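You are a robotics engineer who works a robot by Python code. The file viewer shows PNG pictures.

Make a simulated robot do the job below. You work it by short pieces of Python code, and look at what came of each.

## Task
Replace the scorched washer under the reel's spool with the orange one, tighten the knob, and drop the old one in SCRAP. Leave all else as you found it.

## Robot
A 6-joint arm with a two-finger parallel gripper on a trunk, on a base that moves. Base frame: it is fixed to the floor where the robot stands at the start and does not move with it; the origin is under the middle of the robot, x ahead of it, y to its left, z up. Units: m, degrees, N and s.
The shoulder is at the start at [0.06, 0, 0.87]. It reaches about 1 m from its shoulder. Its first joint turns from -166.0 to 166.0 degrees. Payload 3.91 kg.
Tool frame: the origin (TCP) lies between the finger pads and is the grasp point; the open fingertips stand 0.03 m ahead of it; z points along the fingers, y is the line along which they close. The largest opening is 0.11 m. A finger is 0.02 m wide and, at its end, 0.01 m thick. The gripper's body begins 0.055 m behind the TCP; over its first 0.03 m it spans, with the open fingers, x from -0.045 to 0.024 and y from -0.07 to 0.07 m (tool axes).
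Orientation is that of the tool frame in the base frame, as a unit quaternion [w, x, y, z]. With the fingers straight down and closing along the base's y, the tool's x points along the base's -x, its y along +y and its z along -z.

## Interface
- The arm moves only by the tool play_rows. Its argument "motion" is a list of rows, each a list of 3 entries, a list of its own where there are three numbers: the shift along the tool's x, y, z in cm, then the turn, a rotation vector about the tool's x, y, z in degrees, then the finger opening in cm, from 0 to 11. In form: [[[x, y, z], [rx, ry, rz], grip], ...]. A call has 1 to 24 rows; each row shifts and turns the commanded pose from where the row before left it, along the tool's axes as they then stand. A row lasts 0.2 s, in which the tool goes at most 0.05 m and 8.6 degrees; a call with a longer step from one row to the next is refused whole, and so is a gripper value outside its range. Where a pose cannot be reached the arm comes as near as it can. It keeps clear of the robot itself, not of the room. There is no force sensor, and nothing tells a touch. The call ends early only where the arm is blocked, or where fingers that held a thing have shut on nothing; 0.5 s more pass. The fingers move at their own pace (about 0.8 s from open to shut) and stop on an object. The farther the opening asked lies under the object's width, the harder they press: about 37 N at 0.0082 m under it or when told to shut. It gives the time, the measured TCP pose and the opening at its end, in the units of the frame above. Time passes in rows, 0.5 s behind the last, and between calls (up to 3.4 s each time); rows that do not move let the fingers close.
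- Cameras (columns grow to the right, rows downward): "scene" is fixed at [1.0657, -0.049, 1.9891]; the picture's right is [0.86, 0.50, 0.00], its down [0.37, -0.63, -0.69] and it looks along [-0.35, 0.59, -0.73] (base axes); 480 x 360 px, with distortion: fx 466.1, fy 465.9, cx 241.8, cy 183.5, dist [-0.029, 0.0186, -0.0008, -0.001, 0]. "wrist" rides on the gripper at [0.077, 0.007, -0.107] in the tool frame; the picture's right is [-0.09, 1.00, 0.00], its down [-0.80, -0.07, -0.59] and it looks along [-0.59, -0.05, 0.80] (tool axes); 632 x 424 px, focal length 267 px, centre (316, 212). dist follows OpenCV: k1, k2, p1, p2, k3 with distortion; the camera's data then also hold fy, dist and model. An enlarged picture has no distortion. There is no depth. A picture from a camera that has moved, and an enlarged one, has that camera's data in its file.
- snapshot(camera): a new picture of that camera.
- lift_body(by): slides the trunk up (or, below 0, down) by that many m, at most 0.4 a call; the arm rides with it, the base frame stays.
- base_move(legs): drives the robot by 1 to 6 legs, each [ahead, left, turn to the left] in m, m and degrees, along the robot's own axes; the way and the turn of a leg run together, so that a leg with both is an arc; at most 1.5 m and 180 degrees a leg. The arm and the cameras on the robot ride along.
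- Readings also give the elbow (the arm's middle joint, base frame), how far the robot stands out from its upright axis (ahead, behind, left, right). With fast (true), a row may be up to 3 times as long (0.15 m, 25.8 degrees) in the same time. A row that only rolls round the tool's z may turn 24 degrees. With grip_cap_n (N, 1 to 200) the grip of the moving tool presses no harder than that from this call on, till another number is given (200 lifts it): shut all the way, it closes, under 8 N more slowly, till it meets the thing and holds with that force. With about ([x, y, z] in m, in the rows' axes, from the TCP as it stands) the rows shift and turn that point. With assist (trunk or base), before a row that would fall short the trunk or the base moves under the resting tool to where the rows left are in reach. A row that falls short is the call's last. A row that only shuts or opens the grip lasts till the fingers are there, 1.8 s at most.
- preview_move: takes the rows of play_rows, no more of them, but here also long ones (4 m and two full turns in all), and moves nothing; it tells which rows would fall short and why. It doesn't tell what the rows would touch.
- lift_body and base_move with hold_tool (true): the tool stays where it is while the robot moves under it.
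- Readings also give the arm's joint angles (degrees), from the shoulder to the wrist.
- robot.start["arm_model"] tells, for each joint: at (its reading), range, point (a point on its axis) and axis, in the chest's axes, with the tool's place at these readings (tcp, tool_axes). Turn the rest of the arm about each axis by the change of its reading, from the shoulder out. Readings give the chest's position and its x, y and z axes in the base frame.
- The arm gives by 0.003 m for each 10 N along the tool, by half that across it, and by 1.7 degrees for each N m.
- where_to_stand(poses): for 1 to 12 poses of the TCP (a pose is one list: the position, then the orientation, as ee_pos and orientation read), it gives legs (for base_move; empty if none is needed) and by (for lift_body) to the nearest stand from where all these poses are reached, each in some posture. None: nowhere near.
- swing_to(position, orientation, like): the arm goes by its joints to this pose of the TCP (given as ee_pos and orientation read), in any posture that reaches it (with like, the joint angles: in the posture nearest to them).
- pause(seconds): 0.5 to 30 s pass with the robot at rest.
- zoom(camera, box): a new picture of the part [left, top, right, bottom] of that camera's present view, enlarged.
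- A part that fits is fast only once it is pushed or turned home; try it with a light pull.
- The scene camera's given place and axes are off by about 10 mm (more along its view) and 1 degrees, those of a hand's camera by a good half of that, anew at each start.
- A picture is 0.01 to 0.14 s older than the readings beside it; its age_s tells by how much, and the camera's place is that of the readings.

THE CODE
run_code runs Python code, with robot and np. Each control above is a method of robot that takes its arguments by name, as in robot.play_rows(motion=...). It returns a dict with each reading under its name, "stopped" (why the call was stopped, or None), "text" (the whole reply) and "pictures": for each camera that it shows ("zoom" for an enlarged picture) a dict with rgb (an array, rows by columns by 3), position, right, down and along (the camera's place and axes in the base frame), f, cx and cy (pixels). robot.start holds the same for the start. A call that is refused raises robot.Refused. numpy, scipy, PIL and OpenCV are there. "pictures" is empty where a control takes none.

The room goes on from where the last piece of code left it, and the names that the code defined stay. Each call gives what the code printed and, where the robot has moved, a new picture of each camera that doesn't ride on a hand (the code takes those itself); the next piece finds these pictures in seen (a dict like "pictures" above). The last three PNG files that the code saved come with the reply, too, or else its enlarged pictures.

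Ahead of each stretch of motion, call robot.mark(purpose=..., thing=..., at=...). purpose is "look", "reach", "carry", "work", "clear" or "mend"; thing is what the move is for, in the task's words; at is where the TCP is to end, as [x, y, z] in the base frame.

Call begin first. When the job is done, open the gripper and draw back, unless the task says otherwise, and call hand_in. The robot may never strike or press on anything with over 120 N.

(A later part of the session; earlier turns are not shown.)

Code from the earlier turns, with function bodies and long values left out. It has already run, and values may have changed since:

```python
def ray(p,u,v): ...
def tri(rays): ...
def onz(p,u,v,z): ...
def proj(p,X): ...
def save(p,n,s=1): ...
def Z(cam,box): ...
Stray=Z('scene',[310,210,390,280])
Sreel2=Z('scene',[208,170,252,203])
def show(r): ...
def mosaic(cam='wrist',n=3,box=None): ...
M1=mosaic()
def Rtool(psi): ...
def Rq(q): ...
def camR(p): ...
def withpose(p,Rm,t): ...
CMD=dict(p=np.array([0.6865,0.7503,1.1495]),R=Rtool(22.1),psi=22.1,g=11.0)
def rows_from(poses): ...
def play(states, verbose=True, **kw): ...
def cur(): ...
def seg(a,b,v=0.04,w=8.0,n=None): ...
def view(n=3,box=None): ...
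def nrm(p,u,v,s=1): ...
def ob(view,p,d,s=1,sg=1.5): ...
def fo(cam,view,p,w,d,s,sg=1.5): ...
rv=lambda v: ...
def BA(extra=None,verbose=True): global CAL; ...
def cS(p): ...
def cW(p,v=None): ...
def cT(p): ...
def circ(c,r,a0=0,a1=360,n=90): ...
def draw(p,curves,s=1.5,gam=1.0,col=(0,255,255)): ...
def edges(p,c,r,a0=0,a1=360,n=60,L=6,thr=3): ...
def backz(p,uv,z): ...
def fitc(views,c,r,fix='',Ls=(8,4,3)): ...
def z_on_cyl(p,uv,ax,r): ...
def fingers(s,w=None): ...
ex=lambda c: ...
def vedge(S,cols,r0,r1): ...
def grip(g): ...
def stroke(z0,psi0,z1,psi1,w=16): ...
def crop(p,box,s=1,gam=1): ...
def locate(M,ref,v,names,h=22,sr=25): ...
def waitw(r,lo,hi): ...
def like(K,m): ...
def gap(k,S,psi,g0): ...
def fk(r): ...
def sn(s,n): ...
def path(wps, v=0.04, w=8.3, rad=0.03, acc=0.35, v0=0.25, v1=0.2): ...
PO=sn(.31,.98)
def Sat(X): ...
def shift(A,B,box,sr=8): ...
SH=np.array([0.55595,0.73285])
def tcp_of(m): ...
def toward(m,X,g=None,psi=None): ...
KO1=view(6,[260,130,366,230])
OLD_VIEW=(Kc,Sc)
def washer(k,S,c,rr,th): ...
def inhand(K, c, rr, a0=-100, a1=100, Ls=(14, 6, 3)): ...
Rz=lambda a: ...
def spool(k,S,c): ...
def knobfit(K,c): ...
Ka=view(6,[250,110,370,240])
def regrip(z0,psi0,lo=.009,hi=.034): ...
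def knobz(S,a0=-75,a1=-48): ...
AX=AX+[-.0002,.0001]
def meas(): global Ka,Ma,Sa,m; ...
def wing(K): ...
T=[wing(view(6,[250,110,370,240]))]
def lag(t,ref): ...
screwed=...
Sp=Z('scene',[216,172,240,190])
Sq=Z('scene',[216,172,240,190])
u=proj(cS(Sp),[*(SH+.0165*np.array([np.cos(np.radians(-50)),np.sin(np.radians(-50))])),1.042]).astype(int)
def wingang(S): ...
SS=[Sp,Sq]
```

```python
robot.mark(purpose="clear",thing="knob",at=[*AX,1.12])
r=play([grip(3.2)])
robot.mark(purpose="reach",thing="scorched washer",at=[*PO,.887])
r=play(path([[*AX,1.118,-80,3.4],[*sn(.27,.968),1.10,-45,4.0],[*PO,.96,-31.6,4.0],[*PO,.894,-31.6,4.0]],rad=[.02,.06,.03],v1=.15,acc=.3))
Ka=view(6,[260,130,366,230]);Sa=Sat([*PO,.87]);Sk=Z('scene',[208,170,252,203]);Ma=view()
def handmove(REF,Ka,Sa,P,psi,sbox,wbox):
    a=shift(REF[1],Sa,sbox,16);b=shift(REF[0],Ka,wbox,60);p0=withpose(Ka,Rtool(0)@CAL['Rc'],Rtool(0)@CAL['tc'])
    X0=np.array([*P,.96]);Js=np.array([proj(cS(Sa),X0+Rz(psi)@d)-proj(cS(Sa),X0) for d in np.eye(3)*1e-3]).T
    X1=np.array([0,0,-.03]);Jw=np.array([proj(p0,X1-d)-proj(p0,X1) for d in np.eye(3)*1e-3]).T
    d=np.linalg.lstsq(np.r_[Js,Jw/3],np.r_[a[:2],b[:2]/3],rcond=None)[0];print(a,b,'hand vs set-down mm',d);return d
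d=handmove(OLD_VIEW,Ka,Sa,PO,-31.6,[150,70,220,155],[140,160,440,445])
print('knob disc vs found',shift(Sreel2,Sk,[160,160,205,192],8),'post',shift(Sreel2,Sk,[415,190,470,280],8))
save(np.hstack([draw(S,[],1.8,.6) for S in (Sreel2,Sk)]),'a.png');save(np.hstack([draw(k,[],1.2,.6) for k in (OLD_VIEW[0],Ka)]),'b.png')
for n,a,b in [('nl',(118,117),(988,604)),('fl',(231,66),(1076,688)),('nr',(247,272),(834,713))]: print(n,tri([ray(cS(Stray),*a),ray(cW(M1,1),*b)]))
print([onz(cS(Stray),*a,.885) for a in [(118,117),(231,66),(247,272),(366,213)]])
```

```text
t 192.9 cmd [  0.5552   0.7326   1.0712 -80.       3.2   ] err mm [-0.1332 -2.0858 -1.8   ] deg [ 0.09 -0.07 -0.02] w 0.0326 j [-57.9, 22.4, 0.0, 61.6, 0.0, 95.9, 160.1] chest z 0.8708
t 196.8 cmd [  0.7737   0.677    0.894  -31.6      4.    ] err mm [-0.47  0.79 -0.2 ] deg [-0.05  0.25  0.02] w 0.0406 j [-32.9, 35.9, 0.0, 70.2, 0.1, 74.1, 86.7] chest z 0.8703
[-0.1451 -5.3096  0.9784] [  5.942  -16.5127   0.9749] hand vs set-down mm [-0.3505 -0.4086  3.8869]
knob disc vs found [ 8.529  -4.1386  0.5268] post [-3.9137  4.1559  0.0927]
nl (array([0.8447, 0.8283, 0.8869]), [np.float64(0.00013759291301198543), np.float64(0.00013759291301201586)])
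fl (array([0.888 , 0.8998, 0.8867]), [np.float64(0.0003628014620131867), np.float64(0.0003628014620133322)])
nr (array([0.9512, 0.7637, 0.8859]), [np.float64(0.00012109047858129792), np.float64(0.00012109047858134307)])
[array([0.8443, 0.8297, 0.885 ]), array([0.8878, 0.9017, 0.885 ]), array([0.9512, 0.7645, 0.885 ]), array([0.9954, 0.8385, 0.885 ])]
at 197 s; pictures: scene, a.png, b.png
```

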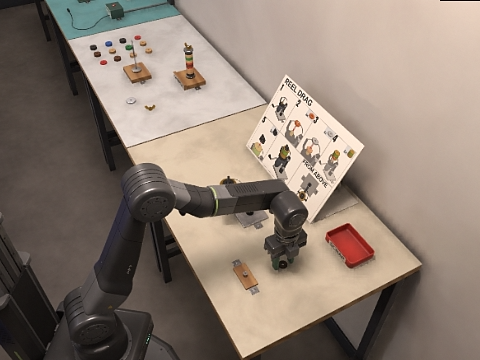

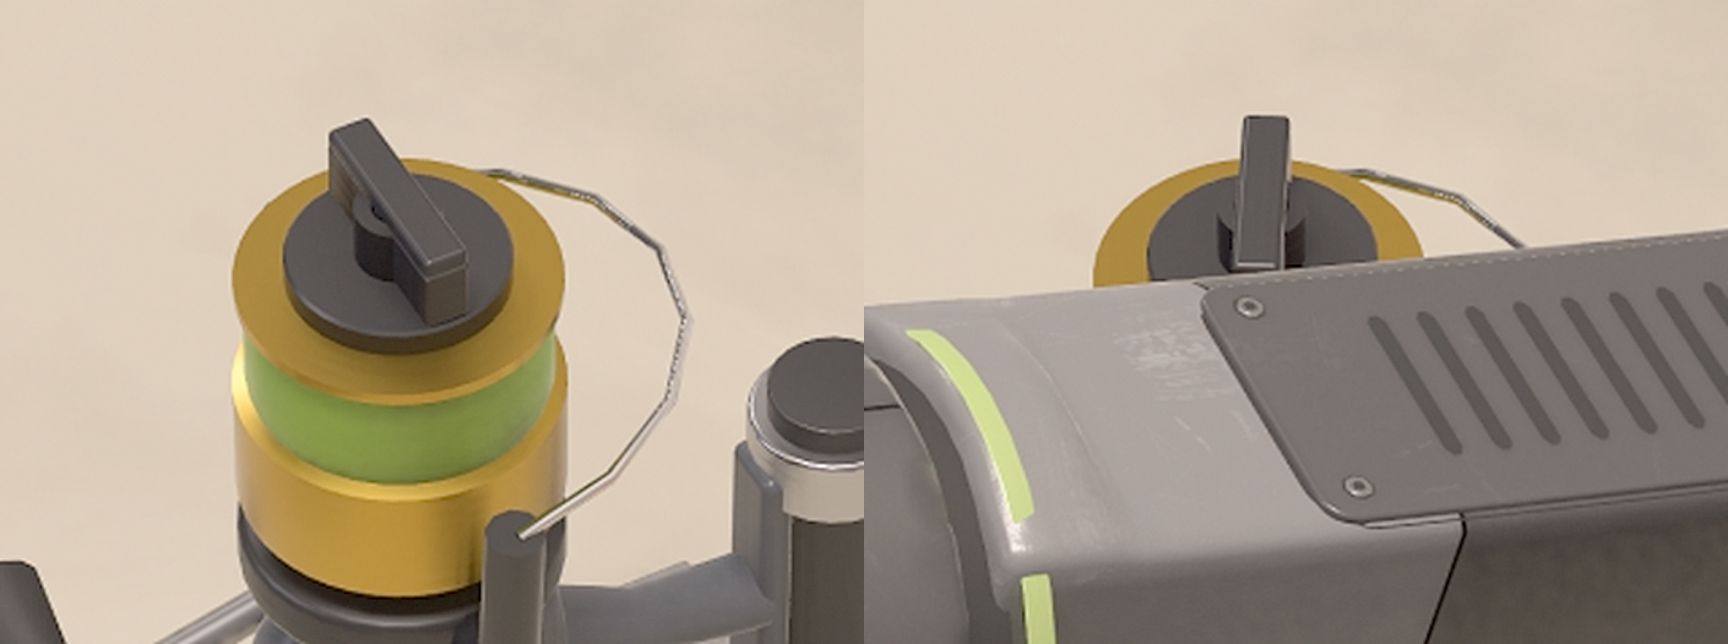

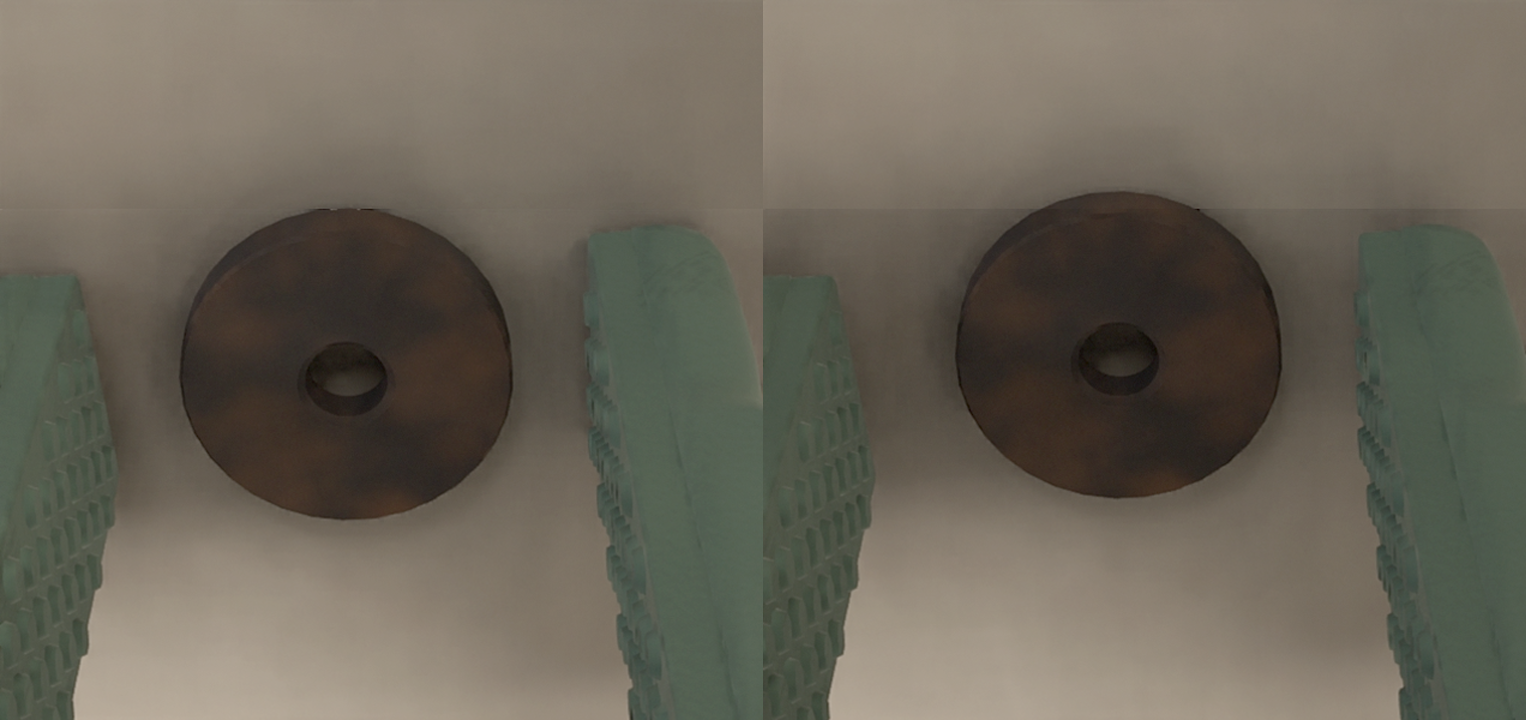

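```python
t_=cur();t_[:3]+=Rz(-31.6)@[.0003,.0009,-.0054];t_[4]=3.6
r=play(seg(cur(),t_,n=2)+[np.r_[t_[:4],0]]);assert .023<r['width']<.028
Kb=view(6,[260,130,366,230]);Sa=Sat([*PO,.87])
d=handmove(OLD_VIEW,Kb,Sa,PO,-31.6,[150,70,220,155],[200,160,380,445])
PT=np.array([.913,.830]);s=cur()
PTH=path([[*s[:2],.965,-20,0],[*PT,.965,45,0],[*PT,.905,50,0]],rad=[.03,.03],v0=.15,v1=.15,acc=.3)
print(len(PTH));print(robot.preview_move(motion=rows_from([(s[:3],Rtool(s[3]),s[4]) for s in PTH]))['text'])
save(np.hstack([draw(k,[],1.2,.6) for k in (KO1,Kb)]),'b.png')
```

```text
t 198.0 cmd [  0.7744   0.6776   0.8886 -31.6      0.    ] err mm [-0.0971 -2.1194  1.1   ] deg [ 0.11 -0.03  0.02] w 0.0255 j [-32.9, 36.1, 0.0, 70.5, 0.0, 73.3, 86.7] chest z 0.8704
[-0.5367 -0.0368  0.9779] [-2.9449  0.186   0.9901] hand vs set-down mm [-0.0465  0.1598 -0.0378]
15
would fall short: row 12 (row 12: joint 3 at its end (1 is at the shoulder); short by 0.017 m and 5.0 degrees; another posture of the arm reaches the last pose; with assist the robot looks for a place from which the rows are in reach)
at 198 s; pictures: scene, b.png
```

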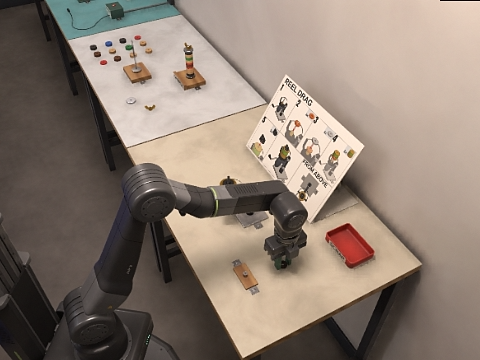

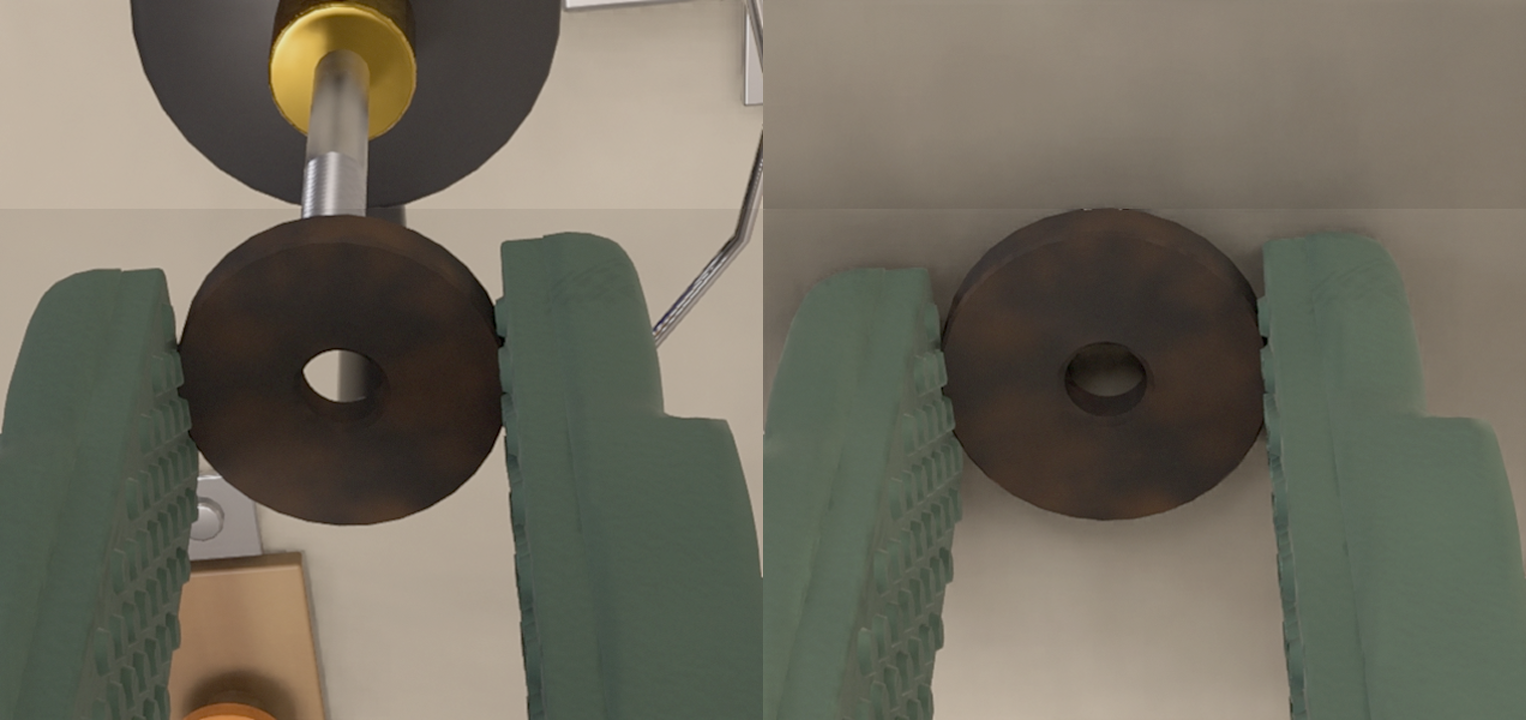

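```python
kax=np.array([np.sin(np.radians(48)),-np.cos(np.radians(48)),0])
def tilted(states,tilts): return [(s[:3],rv(kax*np.radians(t))@Rtool(s[3]),s[4]) for s,t in zip(states,tilts)]
def playp(poses):
    rows=rows_from(poses);pv=robot.preview_move(motion=rows)['text'];print(pv);assert 'would fall short: row' not in pv
    r=robot.play_rows(motion=[[[round(v,5)+0. for v in a],[round(v,5)+0. for v in b],round(g,3)] for a,b,g in rows]);CMD.update(p=poses[-1][0].copy(),R=poses[-1][1],g=poses[-1][2]);show(r);return r
PT=np.array([.913,.826]);s=cur()
PTH=path([[*s[:2],.965,-20,0],[*PT,.965,45,0],[*PT,.905,50,0]],rad=[.03,.03],v0=.15,v1=.15,acc=.3,w=7.8)
tl=[15*min(1,np.linalg.norm(q[:2]-s[:2])/np.linalg.norm(PT-s[:2])) for q in PTH]
robot.mark(purpose="carry",thing="scorched washer",at=[*PT,.905])
r=playp(tilted(PTH,tl));CMD['psi']=50
save(robot.snapshot(camera='wrist')['pictures']['wrist'],'a.png',1.5);save(Z('scene',[310,205,390,275]),'b.png',2)
```

```text
every row is in reach
{'stopped': None, 't': 201.5, 'ee_pos': [0.9128, 0.8242, 0.9015], 'orientation': [0.117, -0.418, 0.899, 0.05], 'width': 0.0255, 'joint angles': [-31.0, 57.1, 0.0, 32.0, -1.3, 76.2, 3.6], 'robot x, y, heading': [0.3534, 0.2426, 22.1], 'chest position': [0.3557, 0.2451, 0.8703]}
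at 201 s; pictures: scene, a.png, b.png
```

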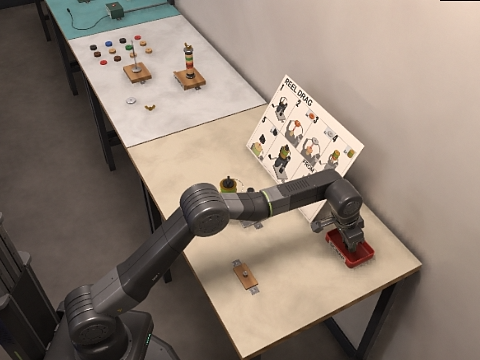

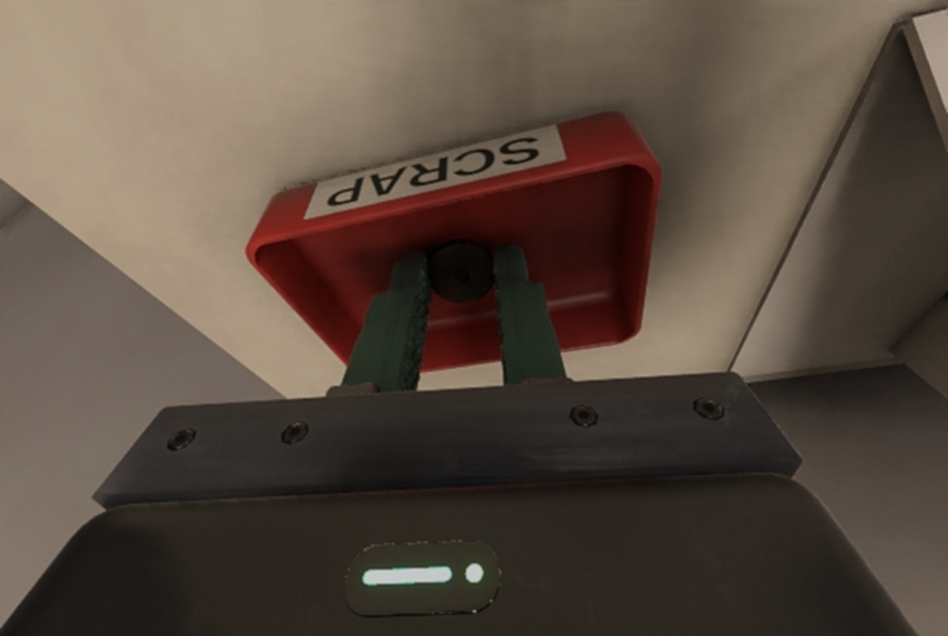

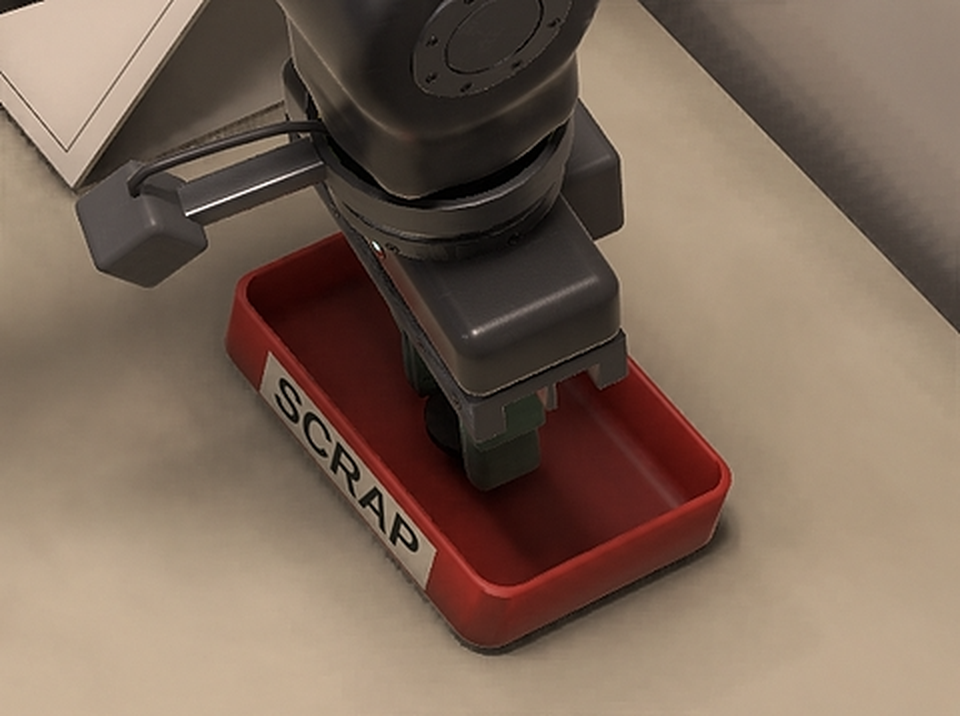

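```python
END=np.array([.80,.68,1.09])
robot.mark(purpose="clear",thing="scorched washer",at=END.tolist())
r=playp([(CMD['p'].copy(),CMD['R'],4.5)])
s=cur()
PTH=path([[*(PT-[.012,.014]),.98,50,4.5],[*END,50,8.0]],rad=[.035])
tl=[15*(1-min(1,np.linalg.norm(q[:2]-s[:2])/np.linalg.norm(END[:2]-s[:2]))) for q in PTH]
r=playp(tilted(PTH,tl))
Sk=Z('scene',[208,170,252,203]);St=Z('scene',[310,210,390,280]);Sr=Z('scene',[195,165,285,235])
print('knob disc vs found px',shift(Sreel2,Sk,[160,160,205,192],8),'post',shift(Sreel2,Sk,[415,190,470,280],8),'tray',shift(Stray,St,[105,100,220,280],8))
print('knob height vs found mm',knobz(Sk,-125,-95)-knobz(Sreel2,-125,-95))
save(np.hstack([draw(S,[],1.7,.7) for S in (Sreel2,Sk)]),'a.png');save(np.hstack([draw(S,[],1.5,.8) for S in (Sr,St)]),'b.png')
```

```text
every row is in reach
{'stopped': None, 't': 202.2, 'ee_pos': [0.9132, 0.8251, 0.9034], 'orientation': [0.121, -0.417, 0.899, 0.049], 'width': 0.0452, 'joint angles': [-31.1, 56.9, 0.0, 32.5, -1.6, 75.5, 3.7], 'robot x, y, heading': [0.3534, 0.2426, 22.1], 'chest position': [0.3556, 0.2452, 0.8703]}
every row is in reach
{'stopped': None, 't': 204.6, 'ee_pos': [0.8001, 0.6802, 1.0899], 'orientation': [-0.002, -0.422, 0.907, 0.0], 'width': 0.0783, 'joint angles': [-30.9, 34.7, 0.0, 40.3, 0.3, 105.2, 3.3], 'robot x, y, heading': [0.3534, 0.2426, 22.1], 'chest position': [0.3553, 0.2446, 0.8703]}
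knob disc vs found px [ 23.4521 -26.5947   0.1869] post [ 0.0084 -0.0045  0.9996] tray [-0.0055  0.0188  0.9731]
knob height vs found mm 0.40000000000077307
at 205 s; pictures: scene, a.png, b.png
```

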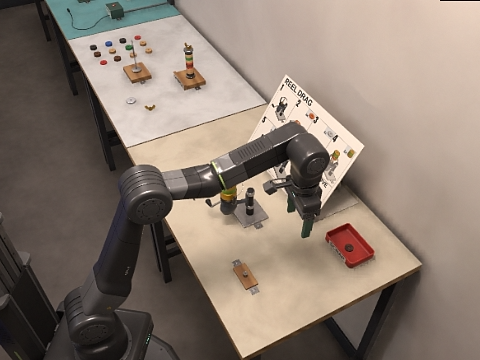

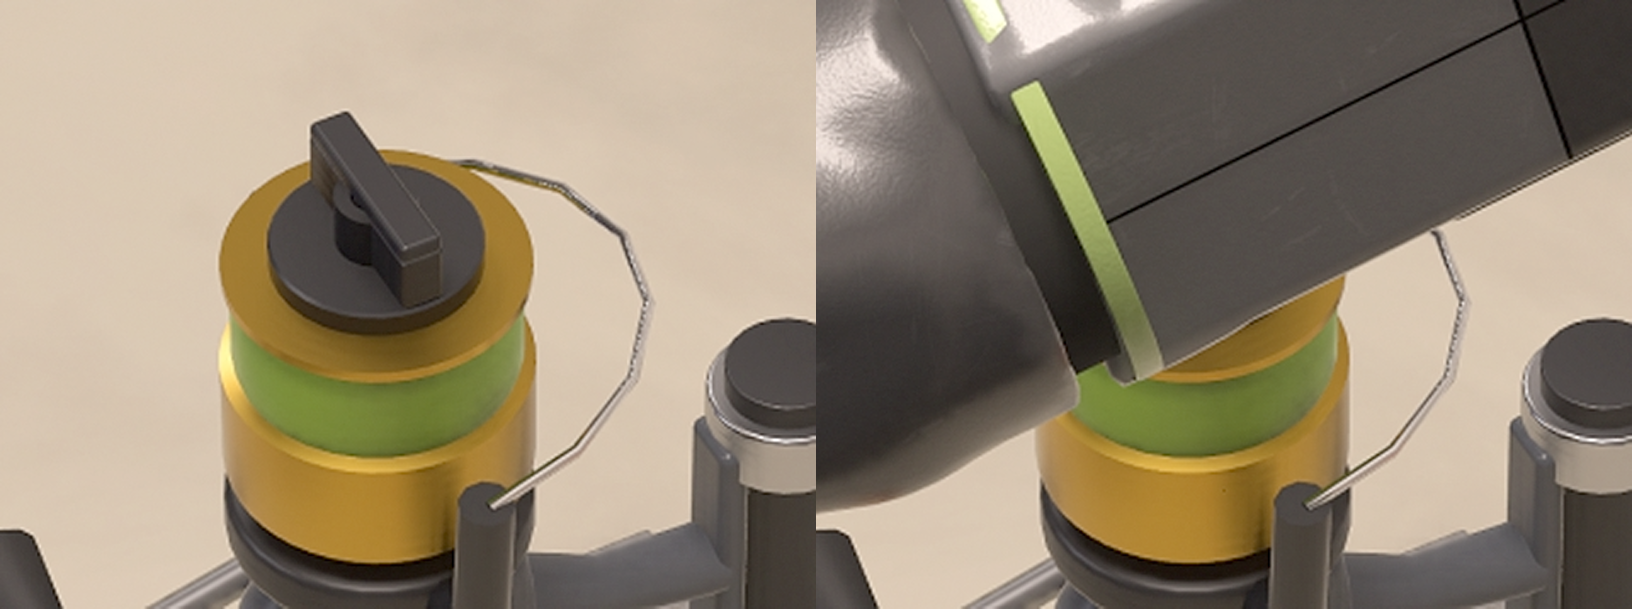

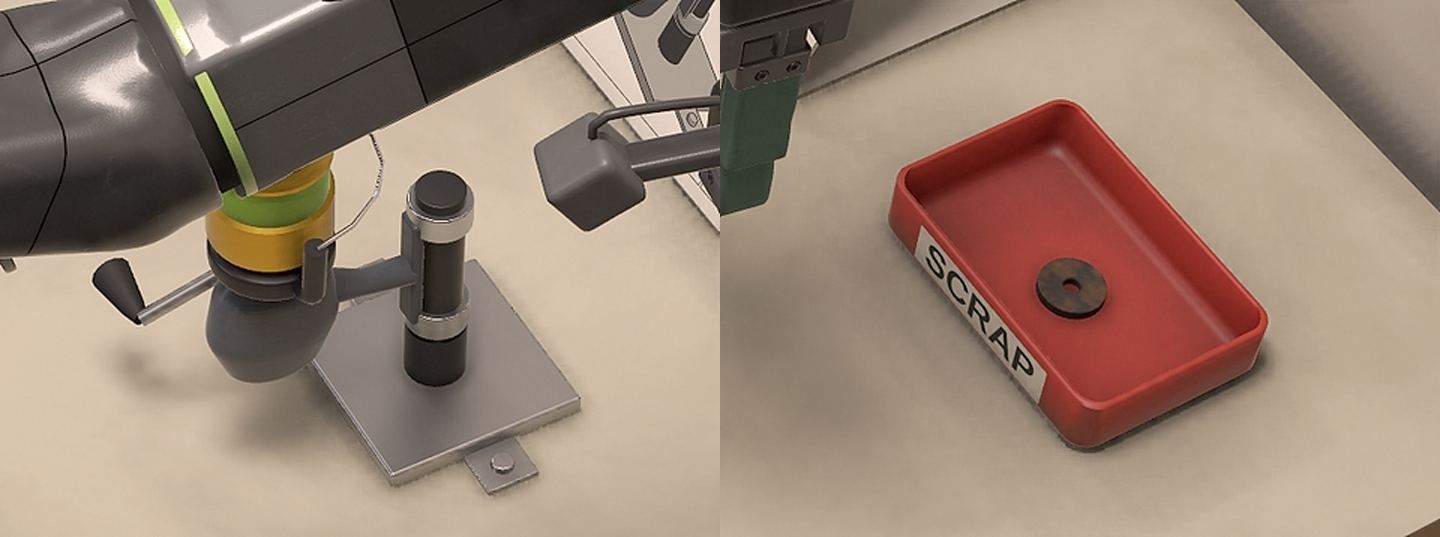

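Request:
hand_in()

```text
Handed in.
```

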